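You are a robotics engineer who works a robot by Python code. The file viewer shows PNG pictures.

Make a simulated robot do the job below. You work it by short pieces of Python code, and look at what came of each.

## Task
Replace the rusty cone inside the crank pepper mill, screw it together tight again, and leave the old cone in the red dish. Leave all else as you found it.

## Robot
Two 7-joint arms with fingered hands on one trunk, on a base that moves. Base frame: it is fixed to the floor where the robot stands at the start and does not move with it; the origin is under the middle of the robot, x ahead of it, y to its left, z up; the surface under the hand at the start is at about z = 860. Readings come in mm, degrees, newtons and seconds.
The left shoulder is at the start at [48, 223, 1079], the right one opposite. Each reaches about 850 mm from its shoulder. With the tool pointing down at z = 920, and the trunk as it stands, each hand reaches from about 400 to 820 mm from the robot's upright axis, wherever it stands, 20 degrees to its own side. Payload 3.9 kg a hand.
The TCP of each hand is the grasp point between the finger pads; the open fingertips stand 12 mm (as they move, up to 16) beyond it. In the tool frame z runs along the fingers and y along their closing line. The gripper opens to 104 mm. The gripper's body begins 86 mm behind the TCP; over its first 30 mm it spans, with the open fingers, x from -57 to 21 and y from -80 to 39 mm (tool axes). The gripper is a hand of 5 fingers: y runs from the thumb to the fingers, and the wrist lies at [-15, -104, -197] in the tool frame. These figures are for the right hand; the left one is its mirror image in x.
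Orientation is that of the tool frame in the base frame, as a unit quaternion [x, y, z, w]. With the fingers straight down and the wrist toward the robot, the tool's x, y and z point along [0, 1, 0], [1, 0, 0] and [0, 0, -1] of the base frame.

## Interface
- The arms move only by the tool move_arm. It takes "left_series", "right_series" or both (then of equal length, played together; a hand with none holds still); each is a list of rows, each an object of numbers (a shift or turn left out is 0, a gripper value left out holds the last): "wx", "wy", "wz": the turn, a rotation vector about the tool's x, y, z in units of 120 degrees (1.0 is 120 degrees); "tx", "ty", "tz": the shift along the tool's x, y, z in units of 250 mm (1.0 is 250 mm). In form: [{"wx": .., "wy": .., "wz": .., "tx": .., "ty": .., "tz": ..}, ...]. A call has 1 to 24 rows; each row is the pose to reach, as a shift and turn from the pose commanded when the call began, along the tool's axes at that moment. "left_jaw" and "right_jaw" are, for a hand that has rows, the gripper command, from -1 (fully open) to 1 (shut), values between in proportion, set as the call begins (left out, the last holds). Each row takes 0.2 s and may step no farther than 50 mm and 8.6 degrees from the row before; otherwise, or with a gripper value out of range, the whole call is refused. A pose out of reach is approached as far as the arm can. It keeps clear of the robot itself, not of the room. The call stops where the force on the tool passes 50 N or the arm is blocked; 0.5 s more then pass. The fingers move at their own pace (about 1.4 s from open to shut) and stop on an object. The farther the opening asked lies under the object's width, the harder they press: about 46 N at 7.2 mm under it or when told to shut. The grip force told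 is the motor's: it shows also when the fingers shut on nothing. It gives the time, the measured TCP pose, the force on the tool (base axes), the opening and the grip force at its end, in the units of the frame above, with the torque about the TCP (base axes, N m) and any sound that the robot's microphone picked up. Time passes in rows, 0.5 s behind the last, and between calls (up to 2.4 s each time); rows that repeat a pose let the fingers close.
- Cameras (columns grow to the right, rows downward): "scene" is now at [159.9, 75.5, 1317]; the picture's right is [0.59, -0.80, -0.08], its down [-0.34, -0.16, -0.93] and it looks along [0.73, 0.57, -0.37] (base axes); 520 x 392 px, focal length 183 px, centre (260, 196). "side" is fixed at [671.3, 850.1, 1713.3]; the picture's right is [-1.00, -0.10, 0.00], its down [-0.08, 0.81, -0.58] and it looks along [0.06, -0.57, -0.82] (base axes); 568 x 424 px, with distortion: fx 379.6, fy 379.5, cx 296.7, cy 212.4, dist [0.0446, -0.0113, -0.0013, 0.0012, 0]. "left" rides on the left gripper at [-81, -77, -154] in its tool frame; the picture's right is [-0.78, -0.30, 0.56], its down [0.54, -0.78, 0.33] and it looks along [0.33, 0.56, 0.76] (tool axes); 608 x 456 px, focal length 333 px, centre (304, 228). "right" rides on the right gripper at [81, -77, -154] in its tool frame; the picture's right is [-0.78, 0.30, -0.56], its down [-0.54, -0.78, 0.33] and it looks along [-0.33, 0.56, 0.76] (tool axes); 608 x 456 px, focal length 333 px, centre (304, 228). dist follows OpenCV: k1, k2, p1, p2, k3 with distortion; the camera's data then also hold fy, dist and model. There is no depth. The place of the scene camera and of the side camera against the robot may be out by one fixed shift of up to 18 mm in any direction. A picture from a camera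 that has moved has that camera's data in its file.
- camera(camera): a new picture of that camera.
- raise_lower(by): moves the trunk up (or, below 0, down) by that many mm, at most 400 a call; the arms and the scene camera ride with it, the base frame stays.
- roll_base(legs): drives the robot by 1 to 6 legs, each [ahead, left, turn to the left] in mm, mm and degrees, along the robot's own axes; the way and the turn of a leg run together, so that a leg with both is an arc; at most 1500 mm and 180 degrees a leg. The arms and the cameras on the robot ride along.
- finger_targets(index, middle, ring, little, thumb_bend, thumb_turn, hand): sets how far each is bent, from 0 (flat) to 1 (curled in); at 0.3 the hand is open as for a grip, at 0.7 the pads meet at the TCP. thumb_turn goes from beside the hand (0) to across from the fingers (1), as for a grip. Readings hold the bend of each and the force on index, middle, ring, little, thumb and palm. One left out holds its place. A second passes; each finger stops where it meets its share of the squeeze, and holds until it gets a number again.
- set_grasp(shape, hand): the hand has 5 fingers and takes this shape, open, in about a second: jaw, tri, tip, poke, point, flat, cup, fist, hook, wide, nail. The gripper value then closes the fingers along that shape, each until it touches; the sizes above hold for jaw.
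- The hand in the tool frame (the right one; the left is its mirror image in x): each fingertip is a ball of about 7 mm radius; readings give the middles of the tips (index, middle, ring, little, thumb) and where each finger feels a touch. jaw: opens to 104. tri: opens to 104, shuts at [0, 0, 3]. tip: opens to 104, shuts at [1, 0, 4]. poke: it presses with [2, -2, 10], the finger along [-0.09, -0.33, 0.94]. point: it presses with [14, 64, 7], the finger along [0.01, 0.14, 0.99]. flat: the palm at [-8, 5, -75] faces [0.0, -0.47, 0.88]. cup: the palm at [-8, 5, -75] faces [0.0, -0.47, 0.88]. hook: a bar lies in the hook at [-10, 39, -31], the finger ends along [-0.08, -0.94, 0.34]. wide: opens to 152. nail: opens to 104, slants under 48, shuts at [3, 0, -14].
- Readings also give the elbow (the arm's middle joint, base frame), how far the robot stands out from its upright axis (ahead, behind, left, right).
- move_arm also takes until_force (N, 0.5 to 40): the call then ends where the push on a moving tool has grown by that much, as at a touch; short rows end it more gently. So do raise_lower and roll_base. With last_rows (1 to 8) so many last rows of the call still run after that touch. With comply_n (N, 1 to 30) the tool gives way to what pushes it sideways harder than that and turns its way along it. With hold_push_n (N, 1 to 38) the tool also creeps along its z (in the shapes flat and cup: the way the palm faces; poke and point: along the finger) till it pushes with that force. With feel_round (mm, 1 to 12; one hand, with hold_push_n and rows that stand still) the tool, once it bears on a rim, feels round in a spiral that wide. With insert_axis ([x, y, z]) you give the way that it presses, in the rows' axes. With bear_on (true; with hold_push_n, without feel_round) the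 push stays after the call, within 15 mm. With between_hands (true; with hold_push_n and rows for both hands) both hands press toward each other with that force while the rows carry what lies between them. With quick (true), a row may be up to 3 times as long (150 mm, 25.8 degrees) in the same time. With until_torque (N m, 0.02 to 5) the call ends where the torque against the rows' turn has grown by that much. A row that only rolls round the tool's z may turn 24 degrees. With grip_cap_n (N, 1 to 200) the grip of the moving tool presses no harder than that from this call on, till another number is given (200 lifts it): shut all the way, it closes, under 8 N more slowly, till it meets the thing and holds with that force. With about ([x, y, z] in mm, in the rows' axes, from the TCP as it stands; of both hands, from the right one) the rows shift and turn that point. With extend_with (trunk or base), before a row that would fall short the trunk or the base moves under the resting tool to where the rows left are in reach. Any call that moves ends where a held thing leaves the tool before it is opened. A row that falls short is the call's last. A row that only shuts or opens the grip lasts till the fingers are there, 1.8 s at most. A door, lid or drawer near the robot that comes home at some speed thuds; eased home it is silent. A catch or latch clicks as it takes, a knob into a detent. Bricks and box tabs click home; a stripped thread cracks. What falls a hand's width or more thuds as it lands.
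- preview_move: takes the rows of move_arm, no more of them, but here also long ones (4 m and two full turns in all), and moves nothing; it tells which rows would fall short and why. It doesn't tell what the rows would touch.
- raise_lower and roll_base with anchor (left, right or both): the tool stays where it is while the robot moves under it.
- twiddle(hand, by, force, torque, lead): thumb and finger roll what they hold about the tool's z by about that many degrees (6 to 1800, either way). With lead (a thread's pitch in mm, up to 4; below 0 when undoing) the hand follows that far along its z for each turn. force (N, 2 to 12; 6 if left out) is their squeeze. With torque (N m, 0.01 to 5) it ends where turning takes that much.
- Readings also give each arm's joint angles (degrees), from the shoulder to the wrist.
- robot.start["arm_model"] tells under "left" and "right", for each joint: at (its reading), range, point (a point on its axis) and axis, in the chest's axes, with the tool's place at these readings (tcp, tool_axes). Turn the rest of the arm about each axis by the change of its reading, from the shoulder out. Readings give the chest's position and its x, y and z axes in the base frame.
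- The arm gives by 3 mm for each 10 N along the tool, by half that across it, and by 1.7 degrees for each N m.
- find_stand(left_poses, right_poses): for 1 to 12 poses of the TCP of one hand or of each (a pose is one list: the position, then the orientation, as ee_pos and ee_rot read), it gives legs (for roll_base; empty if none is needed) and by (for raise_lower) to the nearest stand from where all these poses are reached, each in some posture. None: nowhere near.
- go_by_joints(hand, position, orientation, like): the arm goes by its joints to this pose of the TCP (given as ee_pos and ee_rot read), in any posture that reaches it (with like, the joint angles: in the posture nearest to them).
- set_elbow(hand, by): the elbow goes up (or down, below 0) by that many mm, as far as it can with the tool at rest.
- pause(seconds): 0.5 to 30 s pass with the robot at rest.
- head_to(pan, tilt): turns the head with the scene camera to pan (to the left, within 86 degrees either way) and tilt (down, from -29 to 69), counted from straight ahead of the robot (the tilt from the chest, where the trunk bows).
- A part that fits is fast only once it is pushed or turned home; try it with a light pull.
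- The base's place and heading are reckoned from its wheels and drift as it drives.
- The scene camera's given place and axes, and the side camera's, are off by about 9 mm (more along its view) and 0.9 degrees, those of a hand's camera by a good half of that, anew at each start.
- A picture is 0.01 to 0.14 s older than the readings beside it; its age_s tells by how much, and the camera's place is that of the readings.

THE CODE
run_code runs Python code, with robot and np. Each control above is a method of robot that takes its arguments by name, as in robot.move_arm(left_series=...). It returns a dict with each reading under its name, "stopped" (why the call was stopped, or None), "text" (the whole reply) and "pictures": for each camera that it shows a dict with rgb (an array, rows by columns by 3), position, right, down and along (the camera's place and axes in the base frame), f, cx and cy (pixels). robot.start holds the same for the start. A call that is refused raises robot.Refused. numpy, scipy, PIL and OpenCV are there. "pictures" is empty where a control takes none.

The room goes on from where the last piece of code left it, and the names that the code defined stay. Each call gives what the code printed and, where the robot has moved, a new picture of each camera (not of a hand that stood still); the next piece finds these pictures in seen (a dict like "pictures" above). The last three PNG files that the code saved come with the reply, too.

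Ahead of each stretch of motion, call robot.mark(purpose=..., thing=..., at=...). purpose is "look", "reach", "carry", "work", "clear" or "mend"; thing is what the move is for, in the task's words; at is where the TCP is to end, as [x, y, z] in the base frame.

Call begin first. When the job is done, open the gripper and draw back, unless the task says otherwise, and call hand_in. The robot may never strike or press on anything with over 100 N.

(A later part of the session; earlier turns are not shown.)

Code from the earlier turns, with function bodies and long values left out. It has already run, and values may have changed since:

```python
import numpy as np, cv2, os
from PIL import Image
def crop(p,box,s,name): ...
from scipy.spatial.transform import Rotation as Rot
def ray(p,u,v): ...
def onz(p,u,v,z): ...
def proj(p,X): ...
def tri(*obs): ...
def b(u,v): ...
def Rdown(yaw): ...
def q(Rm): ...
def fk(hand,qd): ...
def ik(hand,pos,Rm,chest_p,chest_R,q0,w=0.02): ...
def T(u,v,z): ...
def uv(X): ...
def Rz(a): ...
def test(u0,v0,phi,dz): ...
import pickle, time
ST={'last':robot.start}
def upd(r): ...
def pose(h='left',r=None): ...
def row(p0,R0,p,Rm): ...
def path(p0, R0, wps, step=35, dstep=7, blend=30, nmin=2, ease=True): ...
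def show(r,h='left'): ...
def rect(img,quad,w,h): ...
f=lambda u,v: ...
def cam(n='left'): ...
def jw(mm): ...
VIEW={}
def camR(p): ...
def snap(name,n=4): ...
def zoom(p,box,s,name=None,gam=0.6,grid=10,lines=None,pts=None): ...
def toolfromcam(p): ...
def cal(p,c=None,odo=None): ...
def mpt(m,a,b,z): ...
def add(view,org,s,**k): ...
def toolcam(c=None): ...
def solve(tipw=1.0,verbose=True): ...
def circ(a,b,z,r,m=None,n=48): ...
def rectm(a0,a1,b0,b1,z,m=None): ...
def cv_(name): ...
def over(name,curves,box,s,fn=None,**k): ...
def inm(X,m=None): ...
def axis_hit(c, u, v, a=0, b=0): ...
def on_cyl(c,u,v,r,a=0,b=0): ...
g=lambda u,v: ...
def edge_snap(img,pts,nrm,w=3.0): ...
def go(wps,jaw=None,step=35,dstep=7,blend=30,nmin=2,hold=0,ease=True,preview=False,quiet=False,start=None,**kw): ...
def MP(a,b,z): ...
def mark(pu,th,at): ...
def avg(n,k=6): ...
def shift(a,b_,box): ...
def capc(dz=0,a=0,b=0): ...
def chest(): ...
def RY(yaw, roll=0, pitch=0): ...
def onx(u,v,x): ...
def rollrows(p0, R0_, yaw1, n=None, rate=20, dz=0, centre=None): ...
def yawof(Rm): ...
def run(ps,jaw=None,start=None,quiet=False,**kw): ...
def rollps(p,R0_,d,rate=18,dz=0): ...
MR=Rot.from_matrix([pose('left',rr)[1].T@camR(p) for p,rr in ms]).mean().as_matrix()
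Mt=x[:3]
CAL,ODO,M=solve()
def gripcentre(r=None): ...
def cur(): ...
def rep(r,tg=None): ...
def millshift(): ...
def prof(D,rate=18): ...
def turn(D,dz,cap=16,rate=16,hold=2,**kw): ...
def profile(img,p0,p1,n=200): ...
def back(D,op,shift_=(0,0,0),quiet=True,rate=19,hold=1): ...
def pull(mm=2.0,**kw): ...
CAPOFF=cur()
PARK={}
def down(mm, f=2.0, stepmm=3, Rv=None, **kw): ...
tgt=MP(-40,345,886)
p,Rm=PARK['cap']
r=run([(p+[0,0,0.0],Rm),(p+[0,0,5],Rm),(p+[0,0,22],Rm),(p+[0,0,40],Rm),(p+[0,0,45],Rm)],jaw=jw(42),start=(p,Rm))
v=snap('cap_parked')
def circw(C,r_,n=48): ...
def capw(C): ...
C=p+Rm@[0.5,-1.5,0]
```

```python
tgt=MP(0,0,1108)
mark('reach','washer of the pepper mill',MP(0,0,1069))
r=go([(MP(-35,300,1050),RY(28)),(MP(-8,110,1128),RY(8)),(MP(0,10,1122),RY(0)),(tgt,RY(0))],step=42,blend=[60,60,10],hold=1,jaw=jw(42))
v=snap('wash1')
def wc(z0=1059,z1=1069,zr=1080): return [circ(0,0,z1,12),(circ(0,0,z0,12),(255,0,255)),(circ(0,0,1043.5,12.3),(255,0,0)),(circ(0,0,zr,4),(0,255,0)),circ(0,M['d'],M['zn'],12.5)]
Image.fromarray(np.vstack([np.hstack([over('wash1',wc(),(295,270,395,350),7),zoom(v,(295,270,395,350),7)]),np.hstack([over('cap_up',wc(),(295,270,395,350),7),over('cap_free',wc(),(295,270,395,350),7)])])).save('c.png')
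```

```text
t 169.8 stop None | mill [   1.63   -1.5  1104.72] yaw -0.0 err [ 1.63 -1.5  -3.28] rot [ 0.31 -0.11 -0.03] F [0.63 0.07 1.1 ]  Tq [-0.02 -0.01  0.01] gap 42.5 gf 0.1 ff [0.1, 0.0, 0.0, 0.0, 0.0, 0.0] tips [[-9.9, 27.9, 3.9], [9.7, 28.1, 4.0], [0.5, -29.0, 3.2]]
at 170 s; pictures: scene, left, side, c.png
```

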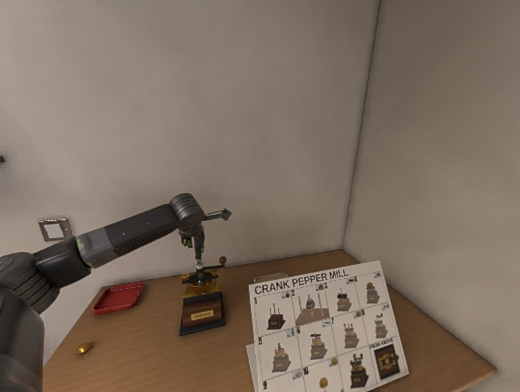

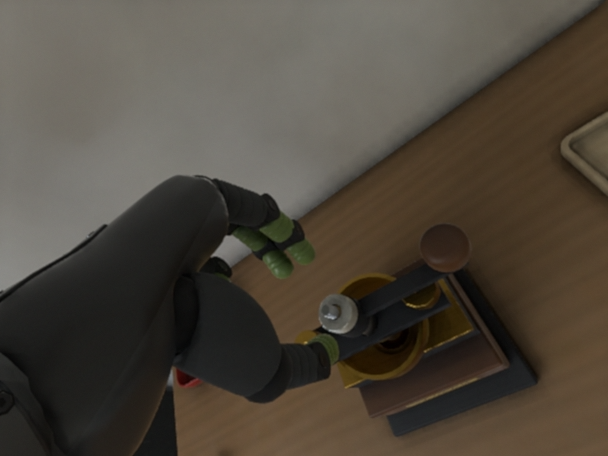

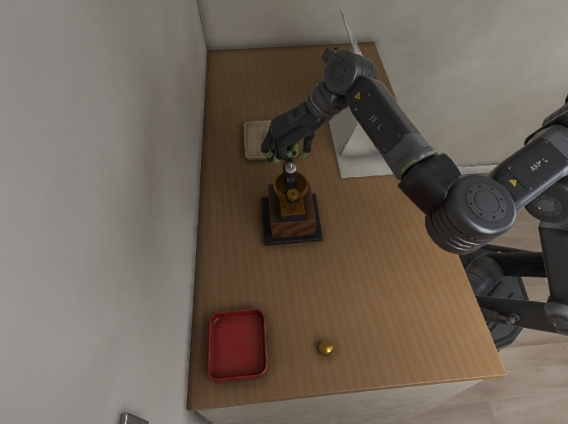

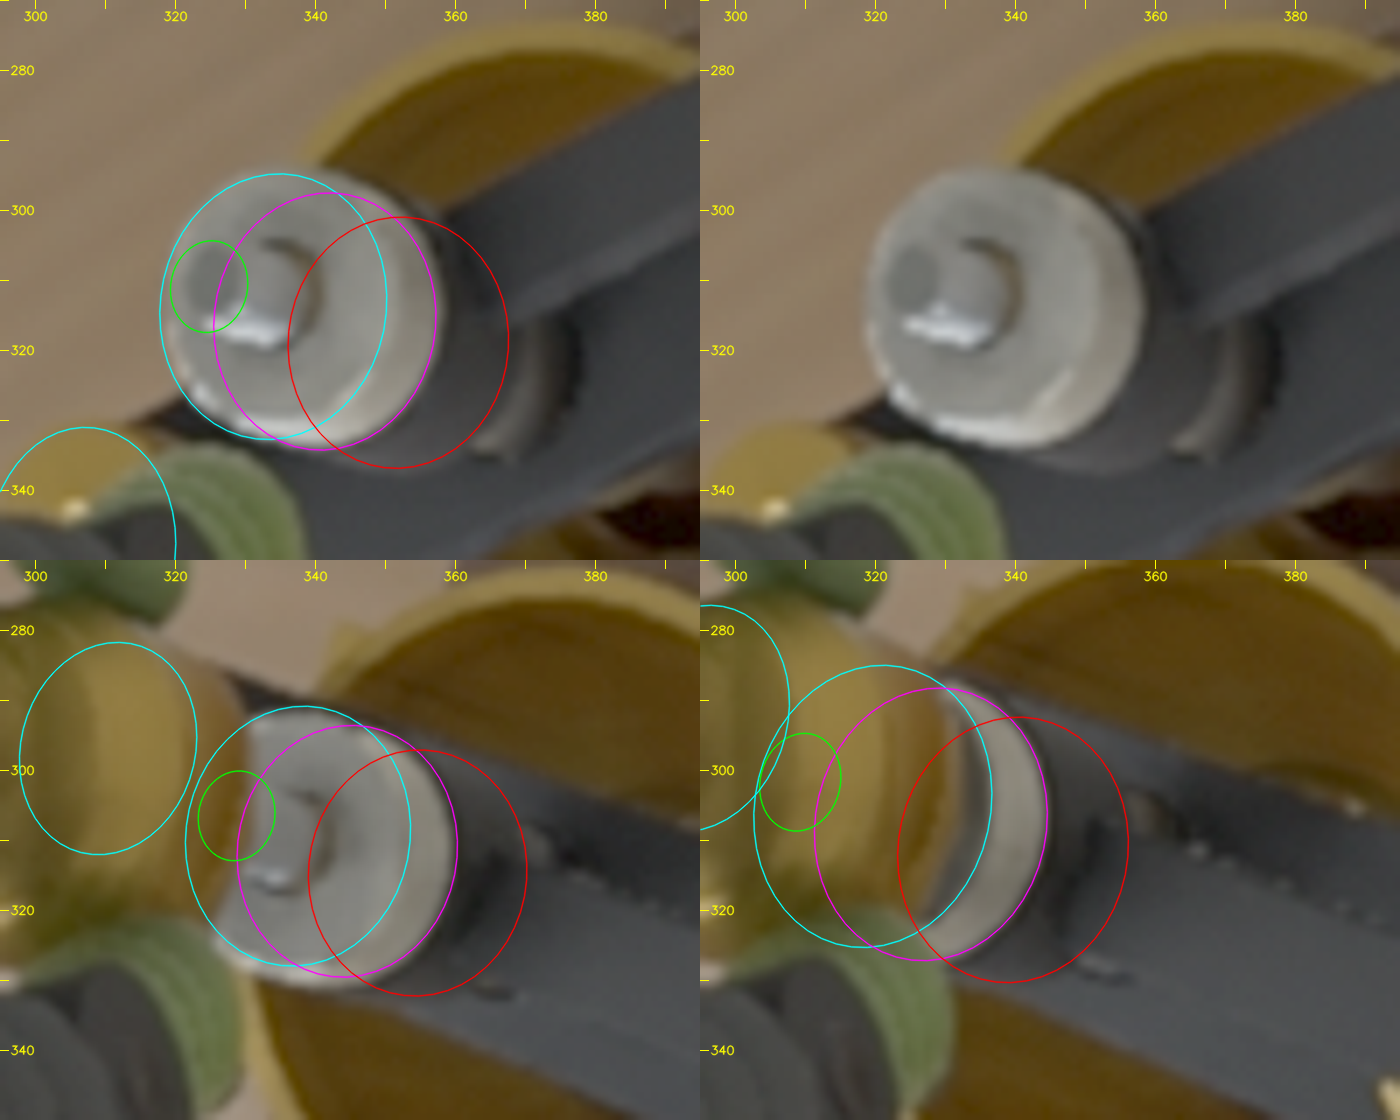

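```python
KEY='left fingertips at the last pose, as now bent (base frame)'
def pv(**k):
    r=robot.preview_move(left_series=[k]); return np.array(r[KEY]) if KEY in r else r['text']
t0=time.time()
a=pv(tx=0.0); print(a, time.time()-t0)
print(pv(wz=1.5)); print(pv(wx=1.5))
p,Rm=cur(); print(p,np.array(ST['last']['left_fingertips'])@Rm.T+p)
```

```text
[[ 773.  289. 1102.]
 [ 769.  306. 1102.]
 [ 732.  314. 1161.]
 [ 728.  325. 1168.]
 [ 715.  286. 1103.]] 0.14691519737243652
[[ 714.  295. 1102.]
 [ 718.  277. 1102.]
 [ 756.  268. 1161.]
 [ 759.  258. 1168.]
 [ 772.  298. 1103.]]
[[ 718.  277. 1110.]
 [ 714.  295. 1110.]
 [ 745.  318. 1051.]
 [ 744.  329. 1044.]
 [ 772.  298. 1109.]]
[ 745.53  291.69 1104.72] [[ 774.89  287.92 1100.82]
 [ 770.95  307.12 1100.82]
 [ 733.07  314.79 1159.24]
 [ 729.26  324.36 1166.59]
 [ 717.08  286.08 1101.47]]
at 170 s; pictures: scene, side
```

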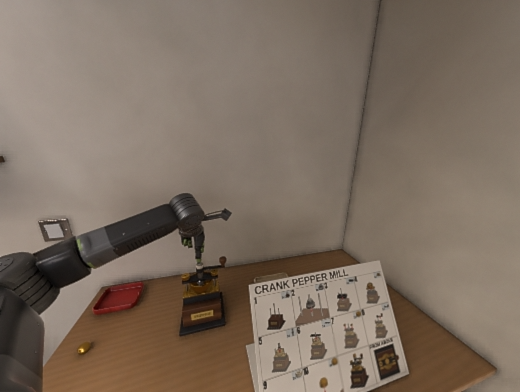

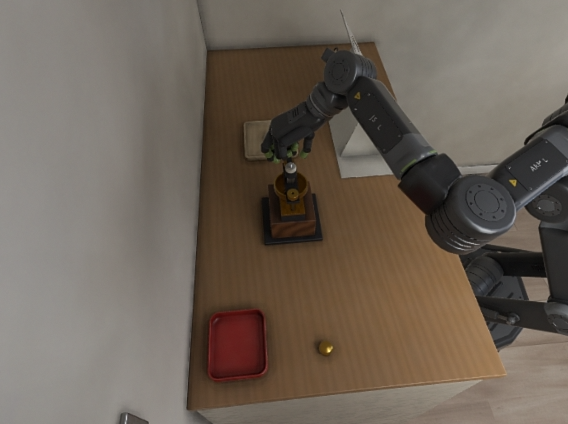

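```python
def cmd():
    c=np.mean([pv(tx=0.0),pv(wz=1.5),pv(wx=1.5),pv(wy=1.5)],(0,1))
    x=(pv(tx=3.)-pv(tx=-3.)).mean(0);y=(pv(ty=3.)-pv(ty=-3.)).mean(0)
    x/=np.linalg.norm(x);y/=np.linalg.norm(y)
    return c,Rot.from_matrix(np.stack([x,y,np.cross(x,y)],1)).as_matrix()
t0=time.time(); c,Rc=cmd(); print(inm(c),yawof(Rc),Rc[:,2]*57.3,time.time()-t0)
OFF=np.array([0.9,0.4,-0.3])   # measured minus commanded, base axes
def start():
    c,Rc=cmd(); return c+OFF,Rc
_go,_run=go,run
def go(wps,**k):
    if 'start' not in k: k['start']=start()
    return _go(wps,**k)
def run(ps,**k):
    if 'start' not in k: k['start']=start()
    return _run(ps,**k)
def down(mm,f=2.0,stepmm=3,**kw):
    p,Rm=start(); n=int(np.ceil(mm/stepmm))
    return run([(p-[0,0,mm*(i+1)/n],Rm) for i in range(n)],start=(p,Rm),until_force=f,**kw)
def shut(cap,n=2,jaw=1,**kw):
    r=upd(robot.move_arm(left_series=[dict(tx=0.0)]*n,left_jaw=jaw,grip_cap_n=cap,**kw)); rep(r); return r
tgt=MP(0.3,0,1068.5)
r=go([(tgt+[0,0,15],RY(0)),(tgt,RY(0))],step=14,blend=8,hold=1,jaw=jw(38))
v=snap('wash2')
Image.fromarray(np.hstack([over('wash2',wc(),(260,240,380,370),6),zoom(v,(260,240,380,370),6)])).save('c.png')
```

```text
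[  -0.29   -1.02 1106.  ] -0.05983475908180935 [ -0.12   0.22 -57.3 ] 5.549919843673706
t 171.1 stop None | mill [  -0.03    0.36 1067.2 ] yaw 0.0 err [-0.33  0.36 -1.3 ] rot [-0.07  0.18  0.02] F [0.14 0.17 0.1 ]  Tq [-0.01 -0.02  0.01] gap 38.3 gf 0.2 ff [0.0, 0.1, 0.0, 0.0, 0.0, 0.1] tips [[-8.6, 25.2, 3.6], [9.1, 26.1, 2.9], [0.1, -26.8, 3.0]]
at 171 s; pictures: scene, left, side, c.png
```

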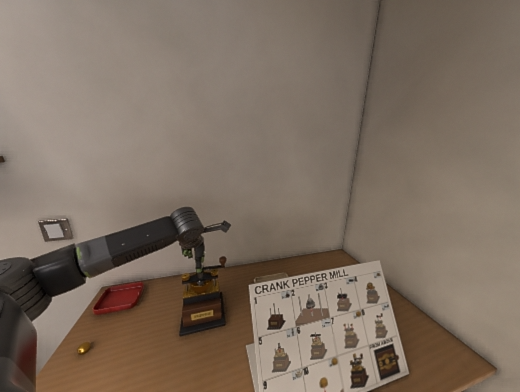

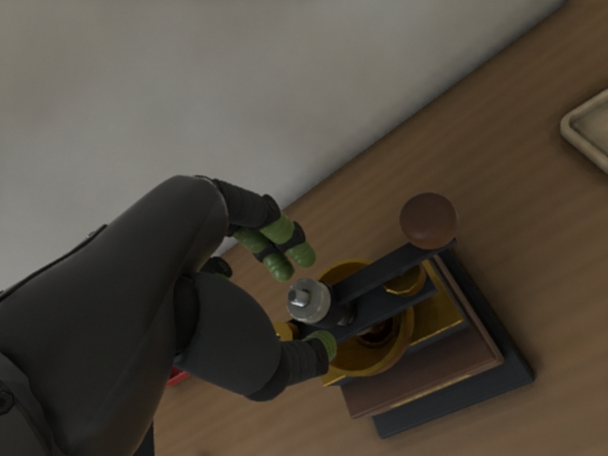

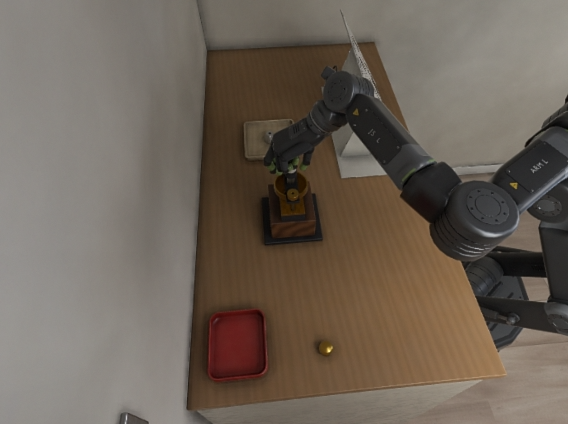

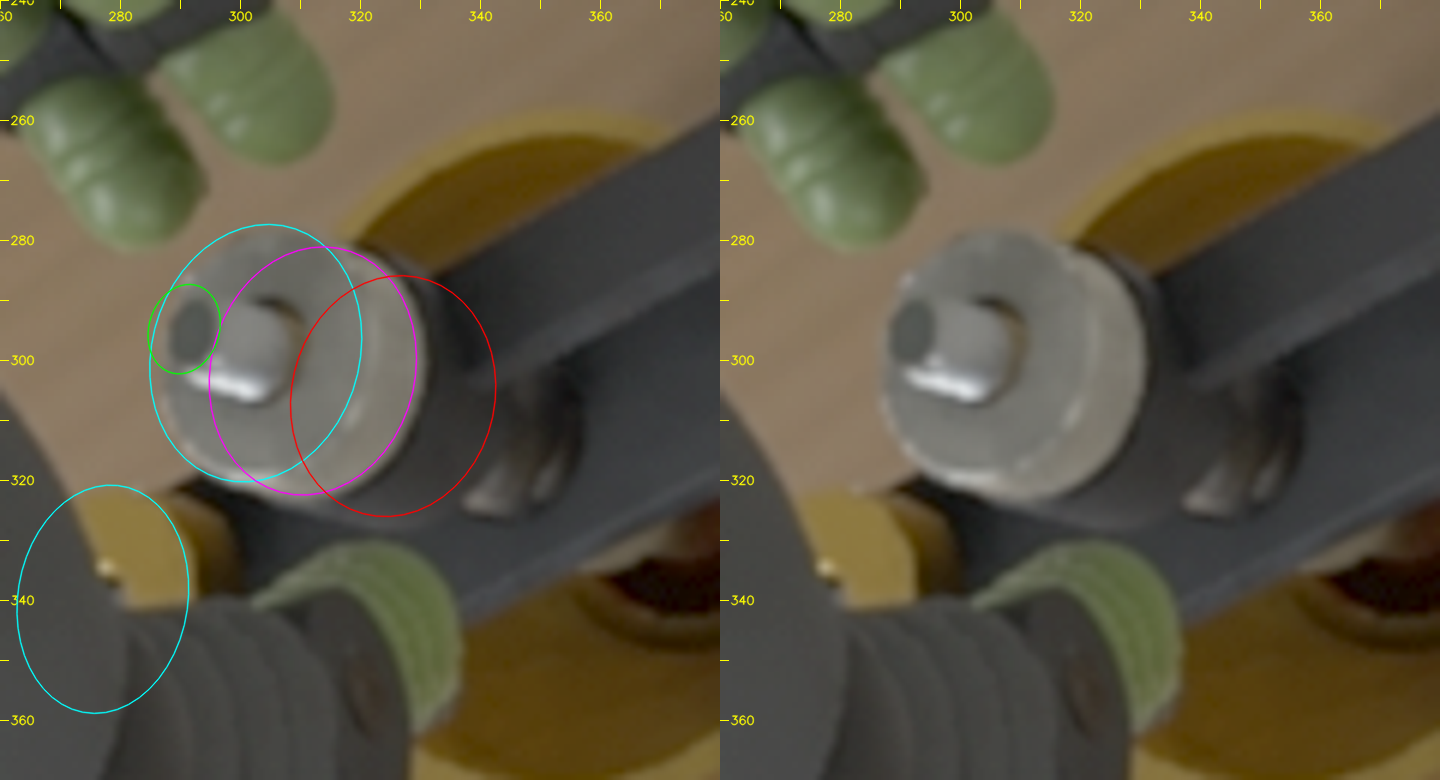

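```python
mark('carry','washer of the pepper mill',MP(0,0,1102))
r=shut(8,3); v=snap('wash3'); GRIP={'washer':start()}
def lift(mm,f=6,hold=1,steps=None,**kw):
    p,Rm=start(); hs=steps or list(np.minimum(np.cumsum([2,4]+[5]*22),mm)); hs=sorted(set(hs)); hs+=[hs[-1]]*hold
    return run([(p+[0,0,h],Rm) for h in hs],start=(p,Rm),until_force=f,**kw)
r=lift(32); v=snap('wash4')
Image.fromarray(np.hstack([zoom(VIEW['wash3'],(260,240,380,370),6),zoom(v,(260,240,380,370),6)])).save('c.png')
```

```text
t 173.1 stop None | mill [  -0.18    0.4  1067.53] yaw 0.0 F [-0.94  0.41 -0.8 ] Fm [-0.24  0.38 -0.04] Tq [ 0.01 -0.02  0.01] gap 18.1 gf 5.8 ff [2.2, 2.2, 0.1, 0.0, 4.4, 0.0] tips [[-9.1, 15.1, 4.0], [9.2, 13.4, 2.9], [-0.1, -16.5, 3.1]] [[-6.1, 11.5, 4.3], [6.3, 9.9, 3.4], None, None, [0.4, -11.2, 3.0]]
t 175.1 stop None | mill [  -0.55    0.08 1100.27] yaw 0.0 err [-0.82  0.15 -0.43] rot [-0.14  0.18  0.01] F [-0.88 -1.24  0.1 ]  Tq [-0.   -0.02 -0.02] gap 18.0 gf 5.6 ff [2.8, 2.4, 0.0, 0.1, 4.7, 0.1] tips [[-7.7, 14.5, 3.9], [9.3, 13.6, 3.9], [-0.1, -16.5, 3.1]] [[-6.6, 12.1, 4.6], [5.7, 9.1, 3.7], None, None, [1.0, -11.7, 3.5]]
at 175 s; pictures: scene, left, side, c.png
```

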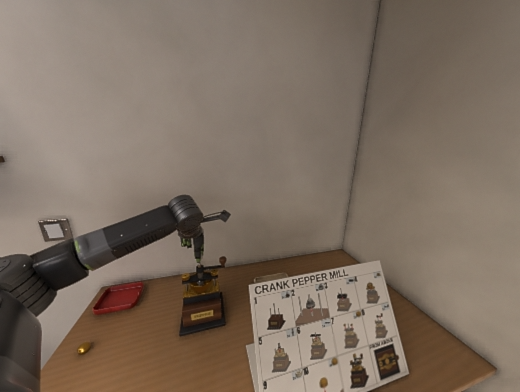

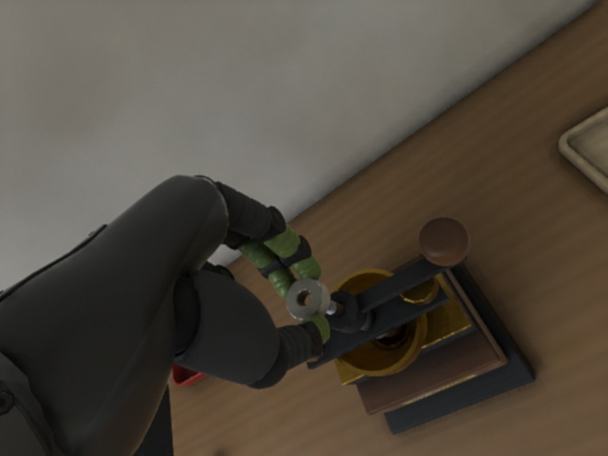

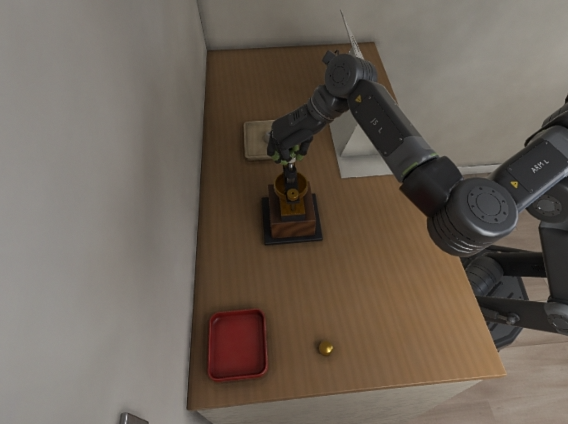

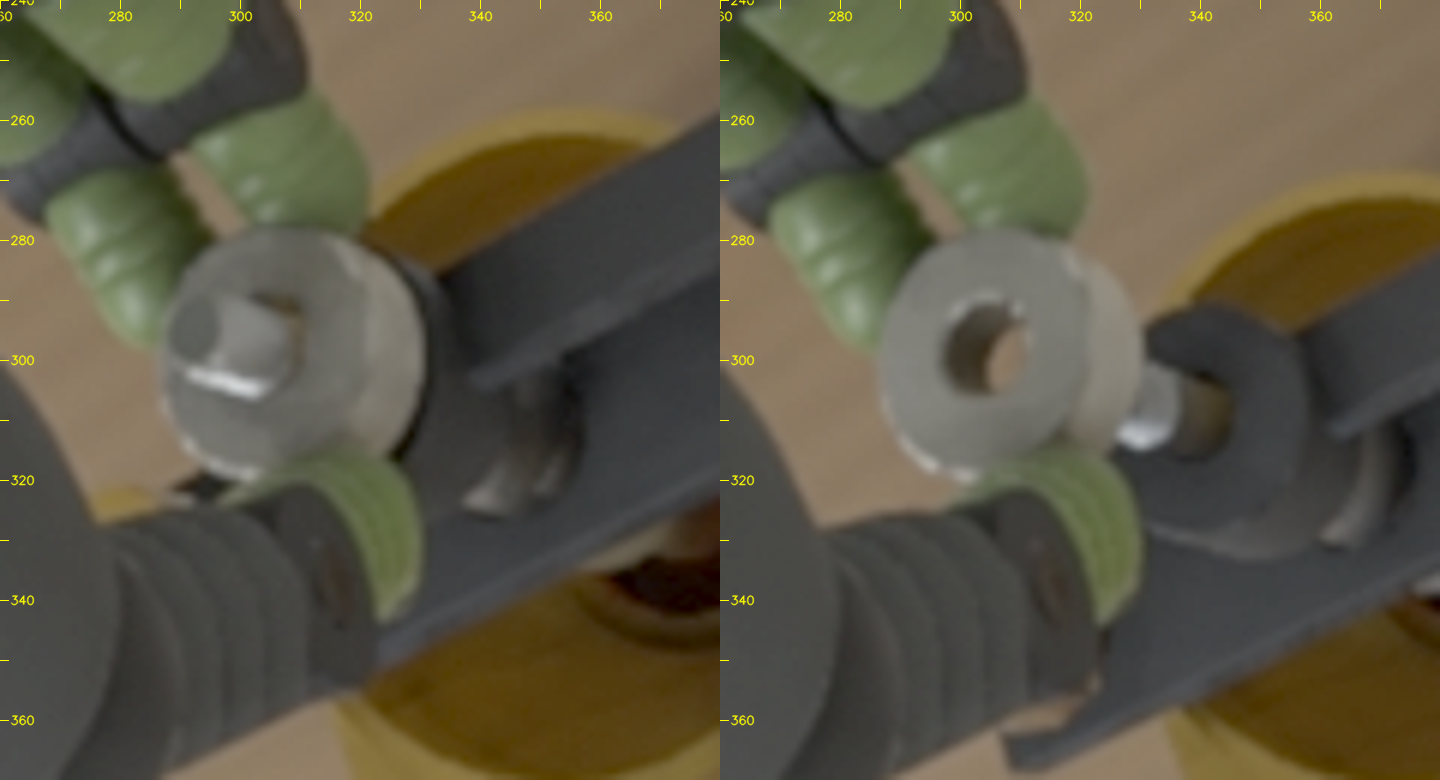

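```python
def release(op,up=45,name=None,wait=1):
    p,Rm=start()
    ps=[(p,Rm)]*wait+[(p+[0,0,h],Rm) for h in (4,18,up*.8,up)]
    r=run(ps,jaw=jw(op),start=(p,Rm)); 
    if name: snap(name)
    return r
tgt=MP(-112,345,882)
mark('carry','washer of the pepper mill',MP(-112,345,872))
r=go([(MP(-5,30,1112),RY(0)),(MP(-70,230,1080),RY(15)),(MP(-112,345,950),RY(25)),(tgt,RY(25))],step=42,blend=60)
r=down(16,1.5,2.0); PARK['washer']=start(); print(inm(PARK['washer'][0])); snap('wash_down')
mark('clear','washer of the pepper mill',PARK['washer'][0]+[0,0,45])
r=release(42,name='wash_parked')
Image.fromarray(np.hstack([zoom(VIEW['wash_down'],(260,250,390,360),5.5),zoom(VIEW['wash_parked'],(260,250,390,360),5.5)])).save('c.png')
```

```text
t 178.9 stop None | mill [-112.59  344.41  881.06] yaw 24.8 err [-0.59 -0.59 -0.94] rot [ 0.1   0.01 -0.21] F [ 0.29 -0.57  0.  ]  Tq [-0.01 -0.03  0.01] gap 17.5 gf 5.8 ff [2.8, 2.5, 0.0, 0.0, 4.9, 0.0] tips [[-9.5, 15.0, 4.7], [9.1, 13.3, 3.1], [-0.1, -16.5, 3.1]] [[-6.6, 10.6, 3.5], [5.8, 9.7, 3.8], None, None, [-0.1, -11.4, 3.2]]
t 180.8 stop stopped in row 7 (left hand): the force on the tool changed by as much as was asked; the commanded pose now lies on the row's line, as far along as the tool got | mill [-111.65  345.38  871.69] yaw 24.7 err [0.36 0.32 5.99] rot [ 0.16  0.09 -0.26] F [-0.71  0.05  0.7 ]  Tq [ 0.    0.01 -0.01] gap 17.6 gf 5.5 ff [2.9, 2.6, 0.0, 0.0, 5.3, 0.0] tips [[-9.5, 15.0, 4.7], [9.1, 13.3, 3.1], [-0.1, -16.5, 3.1]] [[-6.2, 11.5, 4.4], [6.0, 9.3, 4.2], None, None, [0.6, -11.9, 3.3]]
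   > stopped in row 7 (left hand): the force on the tool changed by as much as was asked; the commanded pose now lies on the row's line, as far along as the tool got
[-112.02  345.06  871.7 ]
t 183.4 stop None | mill [-111.96  344.02  914.41] yaw 24.7 err [ 0.06 -1.04 -2.29] rot [ 0.09  0.06 -0.26] F [ 0.58 -0.64  0.3 ]  Tq [-0.05  0.01  0.04] gap 43.3 gf 0.1 ff [0.0, 0.0, 0.0, 0.1, 0.1, 0.1] tips [[-7.3, 28.4, 4.6], [8.5, 27.7, 4.3], [-0.1, -29.8, 2.9]]
at 183 s; pictures: scene, left, side, c.png
```

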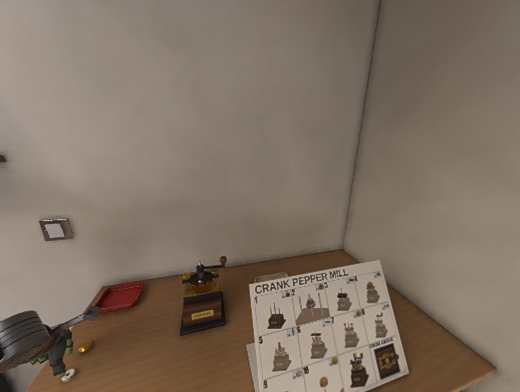

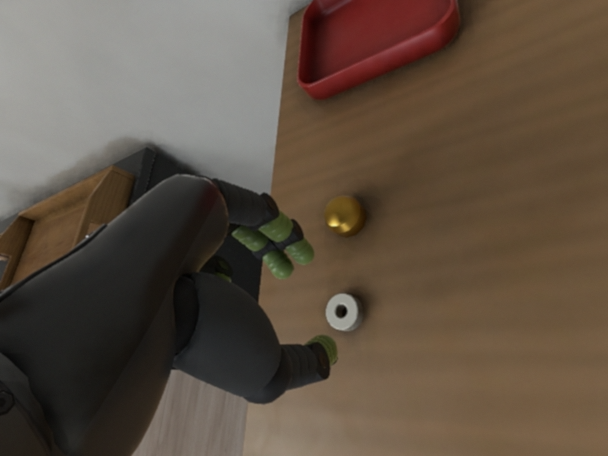

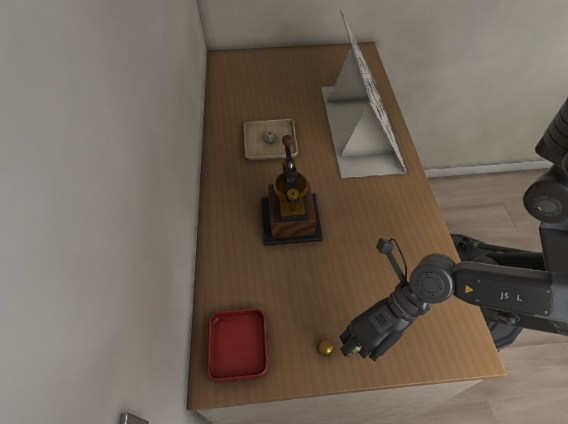

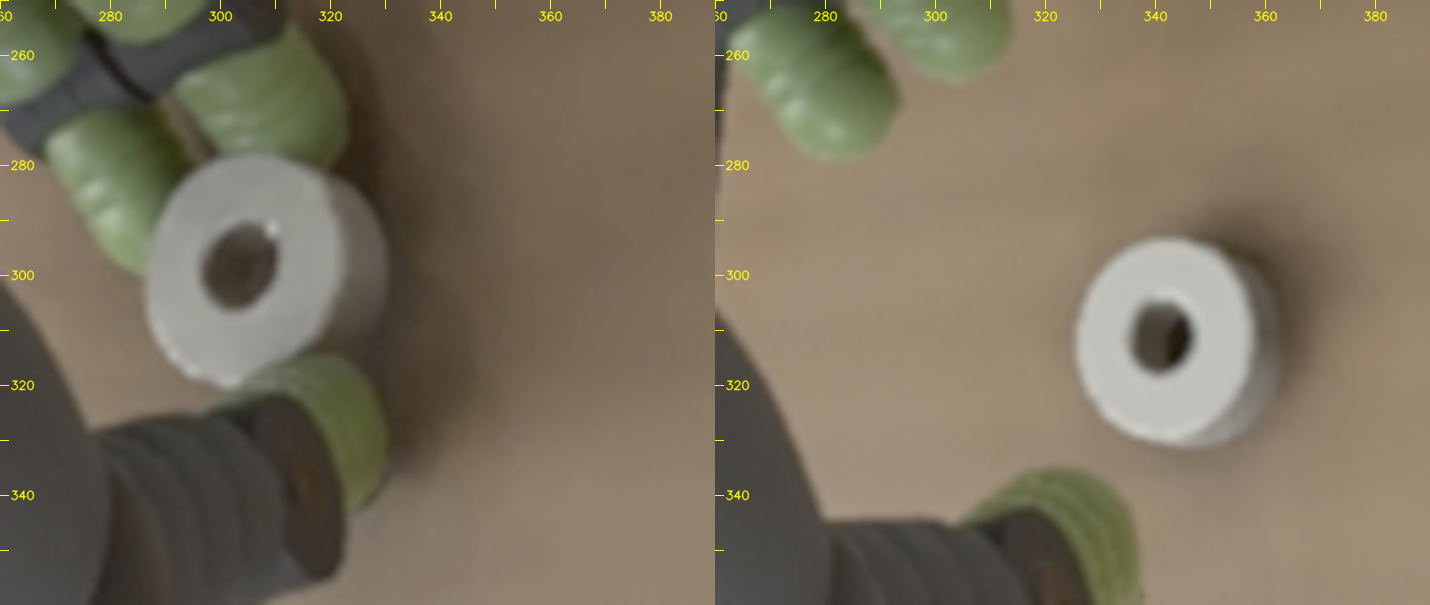

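```python
def crk(za0=1050,za1=1056,w=7,Lb=-88,kz=1084):
    return [(rectm(-w,w,Lb,-10,za1),(0,255,255)),(rectm(-w,w,Lb,-10,za0),(255,0,255)),(circ(0,0,1059,12.3),(0,255,0)),(circ(0,0,1043.5,12.3),(255,0,0)),circ(0,-80,kz,14)]
over('wash4',crk(),(310,205,490,345),7,'a.png'); over('cap5',crk(),(250,170,390,340),6,'b.png');over('L1',crk(),(325,0,410,60),12,'c.png')
```

```text
at 183 s; pictures: a.png, b.png, c.png
```

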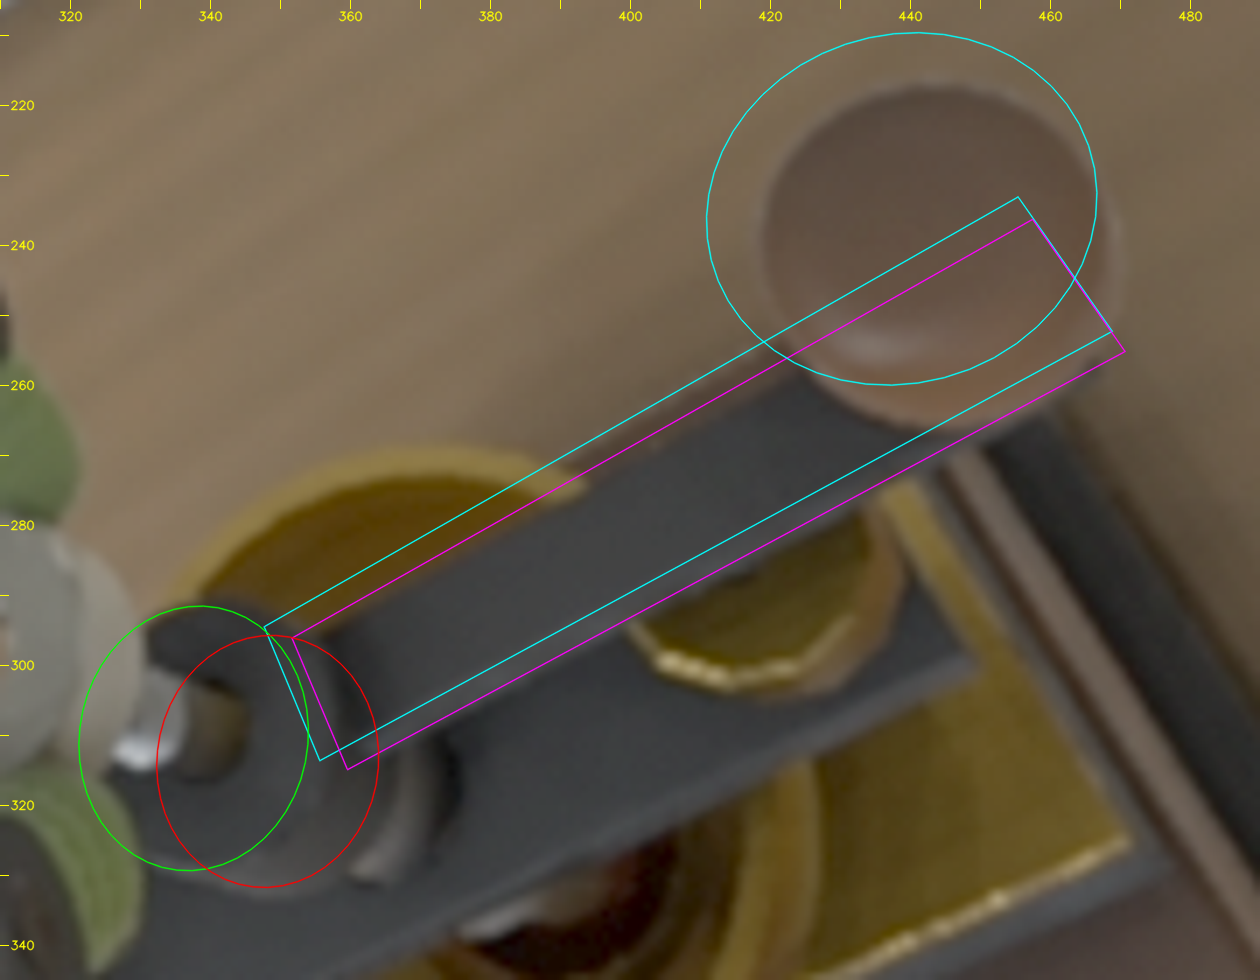

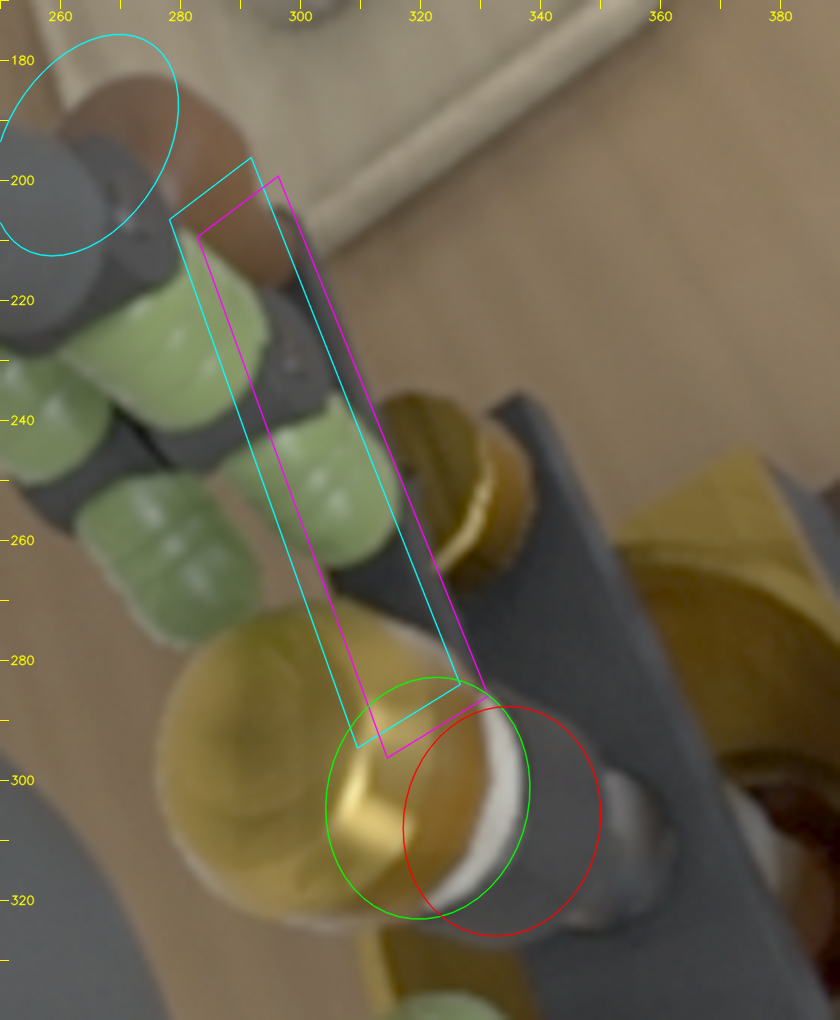

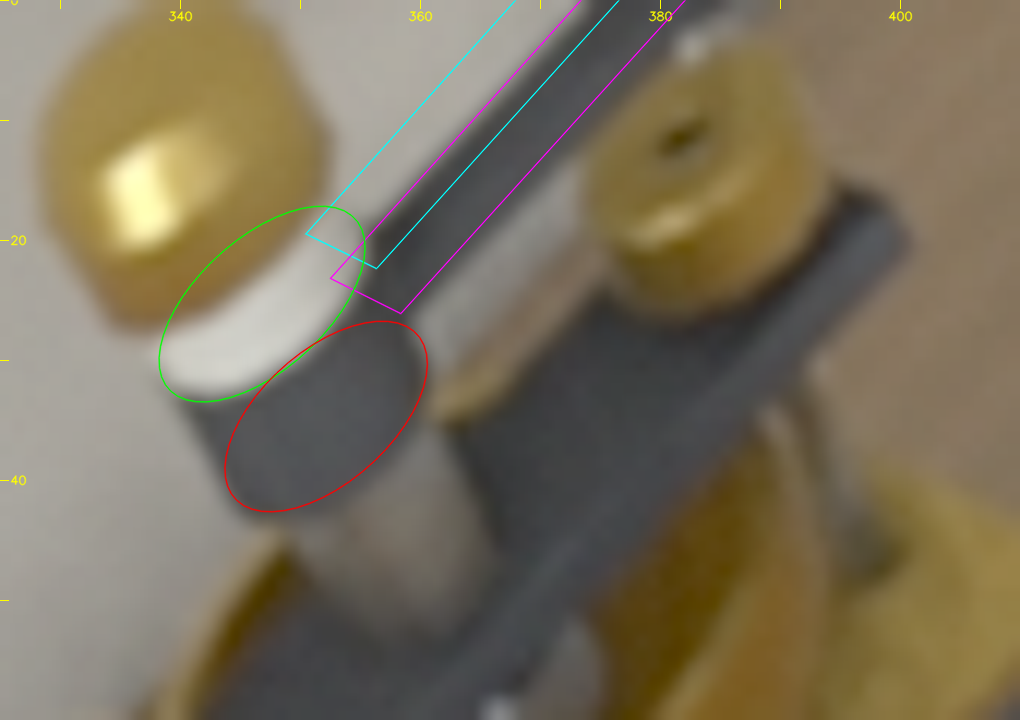

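```python
tgt=MP(0.3,0,1055.7)
mark('reach','crank of the pepper mill',tgt)
r=go([(MP(-90,290,1040),RY(18)),(MP(-15,100,1115),RY(4)),(MP(0.3,0,1112),RY(0)),(MP(0.3,0,1075),RY(0)),(tgt,RY(0))],step=36,blend=[60,50,15,5],hold=2,jaw=jw(40))
v=snap('crank1')
Image.fromarray(np.hstack([over('crank1',crk(1048,1052.5,6,-85,1077),(260,230,380,360),6),zoom(v,(260,230,380,360),6)])).save('c.png')
```

```text
t 188.0 stop None | mill [   1.55   -0.61 1054.38] yaw -0.1 err [ 1.25 -0.61 -1.32] rot [-0.12  0.07 -0.15] F [-0.43 -0.11  0.2 ] Fm [ 0.04  0.08 -0.02] Tq [ 0.01 -0.    0.03] gap 40.6 gf 0.1 ff [0.0, 0.0, 0.0, 0.1, 0.0, 0.0] tips [[-7.6, 27.2, 4.7], [9.0, 26.5, 3.8], [-0.2, -27.9, 2.9]]
at 188 s; pictures: scene, left, side, c.png
```

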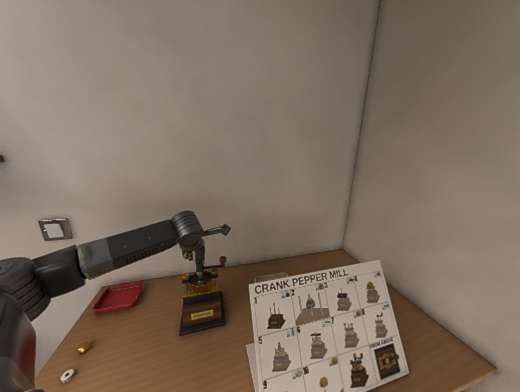

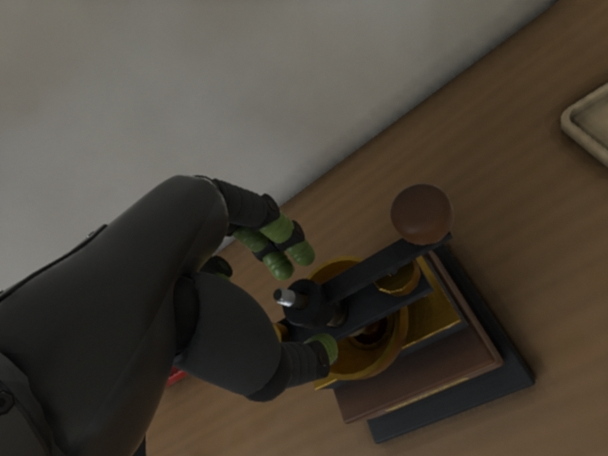

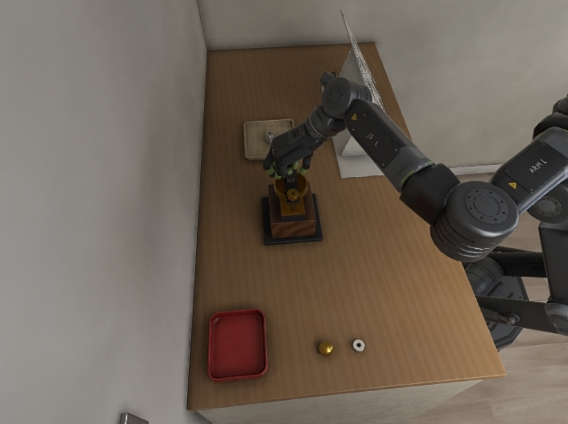

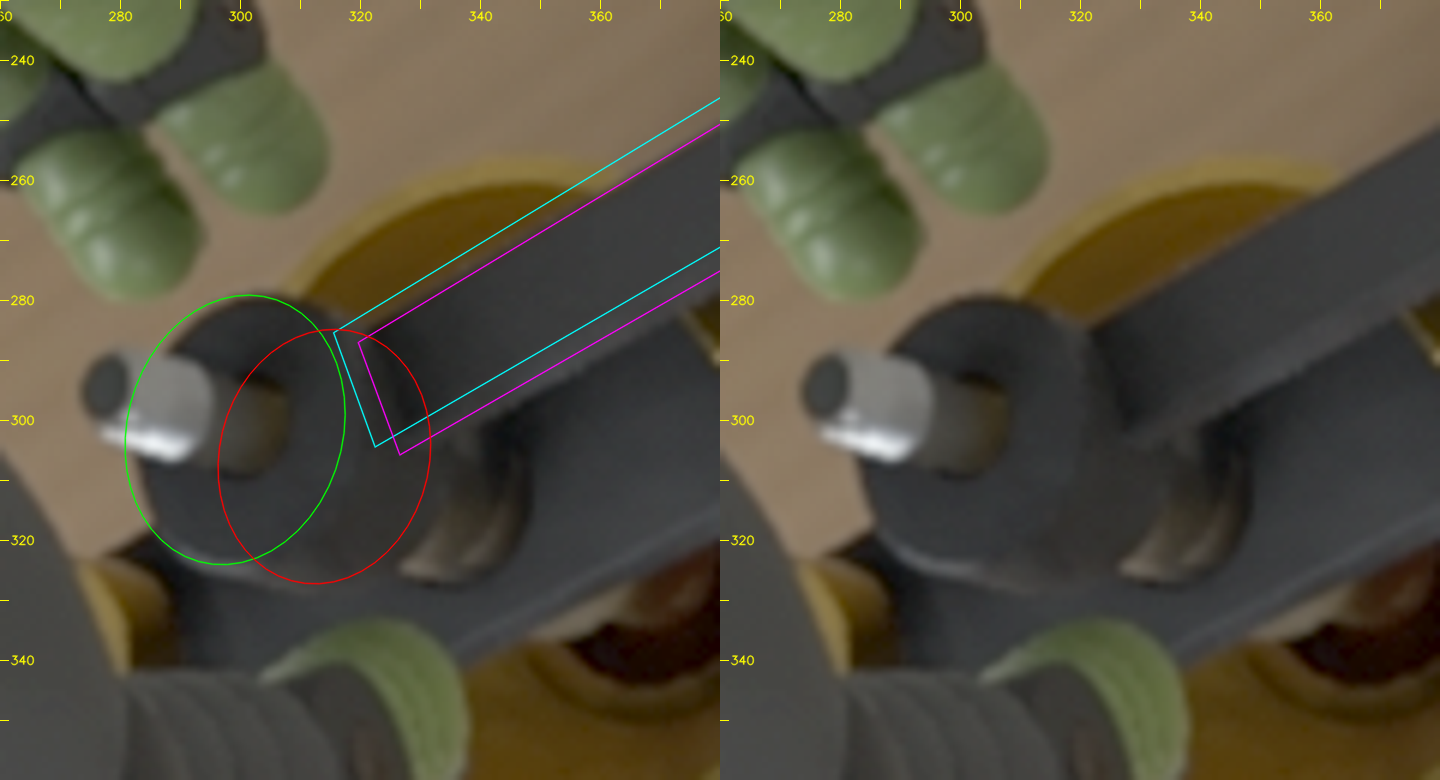

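```python
_snap=snap
def snap(name,n=4):
    p=_snap(name,n); p['cmd']=start(); return p
def camat(t,Rt,c=None):
    c=CAL if c is None else c
    Rc=Rt@Rot.from_rotvec(np.radians(c[3:])).as_matrix()@MR
    return dict(position=t+Rt@(Mt+c[:3]),right=Rc[:,0],down=Rc[:,1],along=Rc[:,2],f=333.4,cx=304.,cy=228.,t=t,R=Rt)
def cv_(name,src='cmd'):
    p=VIEW[name]
    if 'fit' in p and src=='cmd': return dict(camat(*p['fit']),rgb=p['rgb'])
    if 'cmd' in p and src=='cmd': return dict(camat(*p['cmd']),rgb=p['rgb'])
    return cal(p,None,ODO if name in('L0','L1') else None)
snap('crank1')
mark('carry','crank of the pepper mill',MP(0,0,1106))
r=shut(18,3); v=snap('crank2'); GRIP['crank']=start()
r=lift(50,f=8); v=snap('crank3')
cc=crk(1048,1052.5,6,-85,1077)+[circ(0,0,1079.5,3),rectm(-M['hw'],M['hw'],-60,60,M['zh'])]
over('crank1',cc,(260,180,500,400),5,'a.png')
Image.fromarray(np.hstack([zoom(VIEW['crank2'],(260,180,460,370),3.6),zoom(v,(260,180,460,370),3.6)])).save('c.png')
```

```text
t 189.9 stop None | mill [   1.76   -0.96 1054.25] yaw -0.1 F [-0.19  0.55 -0.6 ] Fm [0.33 0.07 0.11] Tq [0.   0.   0.02] gap 16.6 gf 13.8 ff [4.9, 6.7, 0.0, 0.1, 11.0, 0.1] tips [[-9.3, 13.1, 4.1], [7.7, 12.7, 4.6], [-0.8, -20.1, 2.8]] [[-6.0, 8.8, 3.7], [5.6, 8.8, 4.5], None, None, [0.0, -13.8, 2.9]]
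t 192.6 stop None | mill [   1.11   -1.15 1105.71] yaw -0.1 err [ 0.86 -0.94  0.21] rot [-0.11  0.17 -0.12] F [ 0.59 -1.05 -1.1 ]  Tq [0.04 0.   0.  ] gap 15.4 gf 17.7 ff [7.6, 9.8, 0.1, 0.0, 15.9, 0.0] tips [[-7.7, 13.4, 4.3], [9.2, 13.0, 3.8], [-0.2, -18.8, 3.6]] [[-6.7, 9.2, 4.1], [6.8, 10.1, 6.2], None, None, [-0.3, -14.0, 2.8]]
at 193 s; pictures: scene, left, side, a.png, c.png
```

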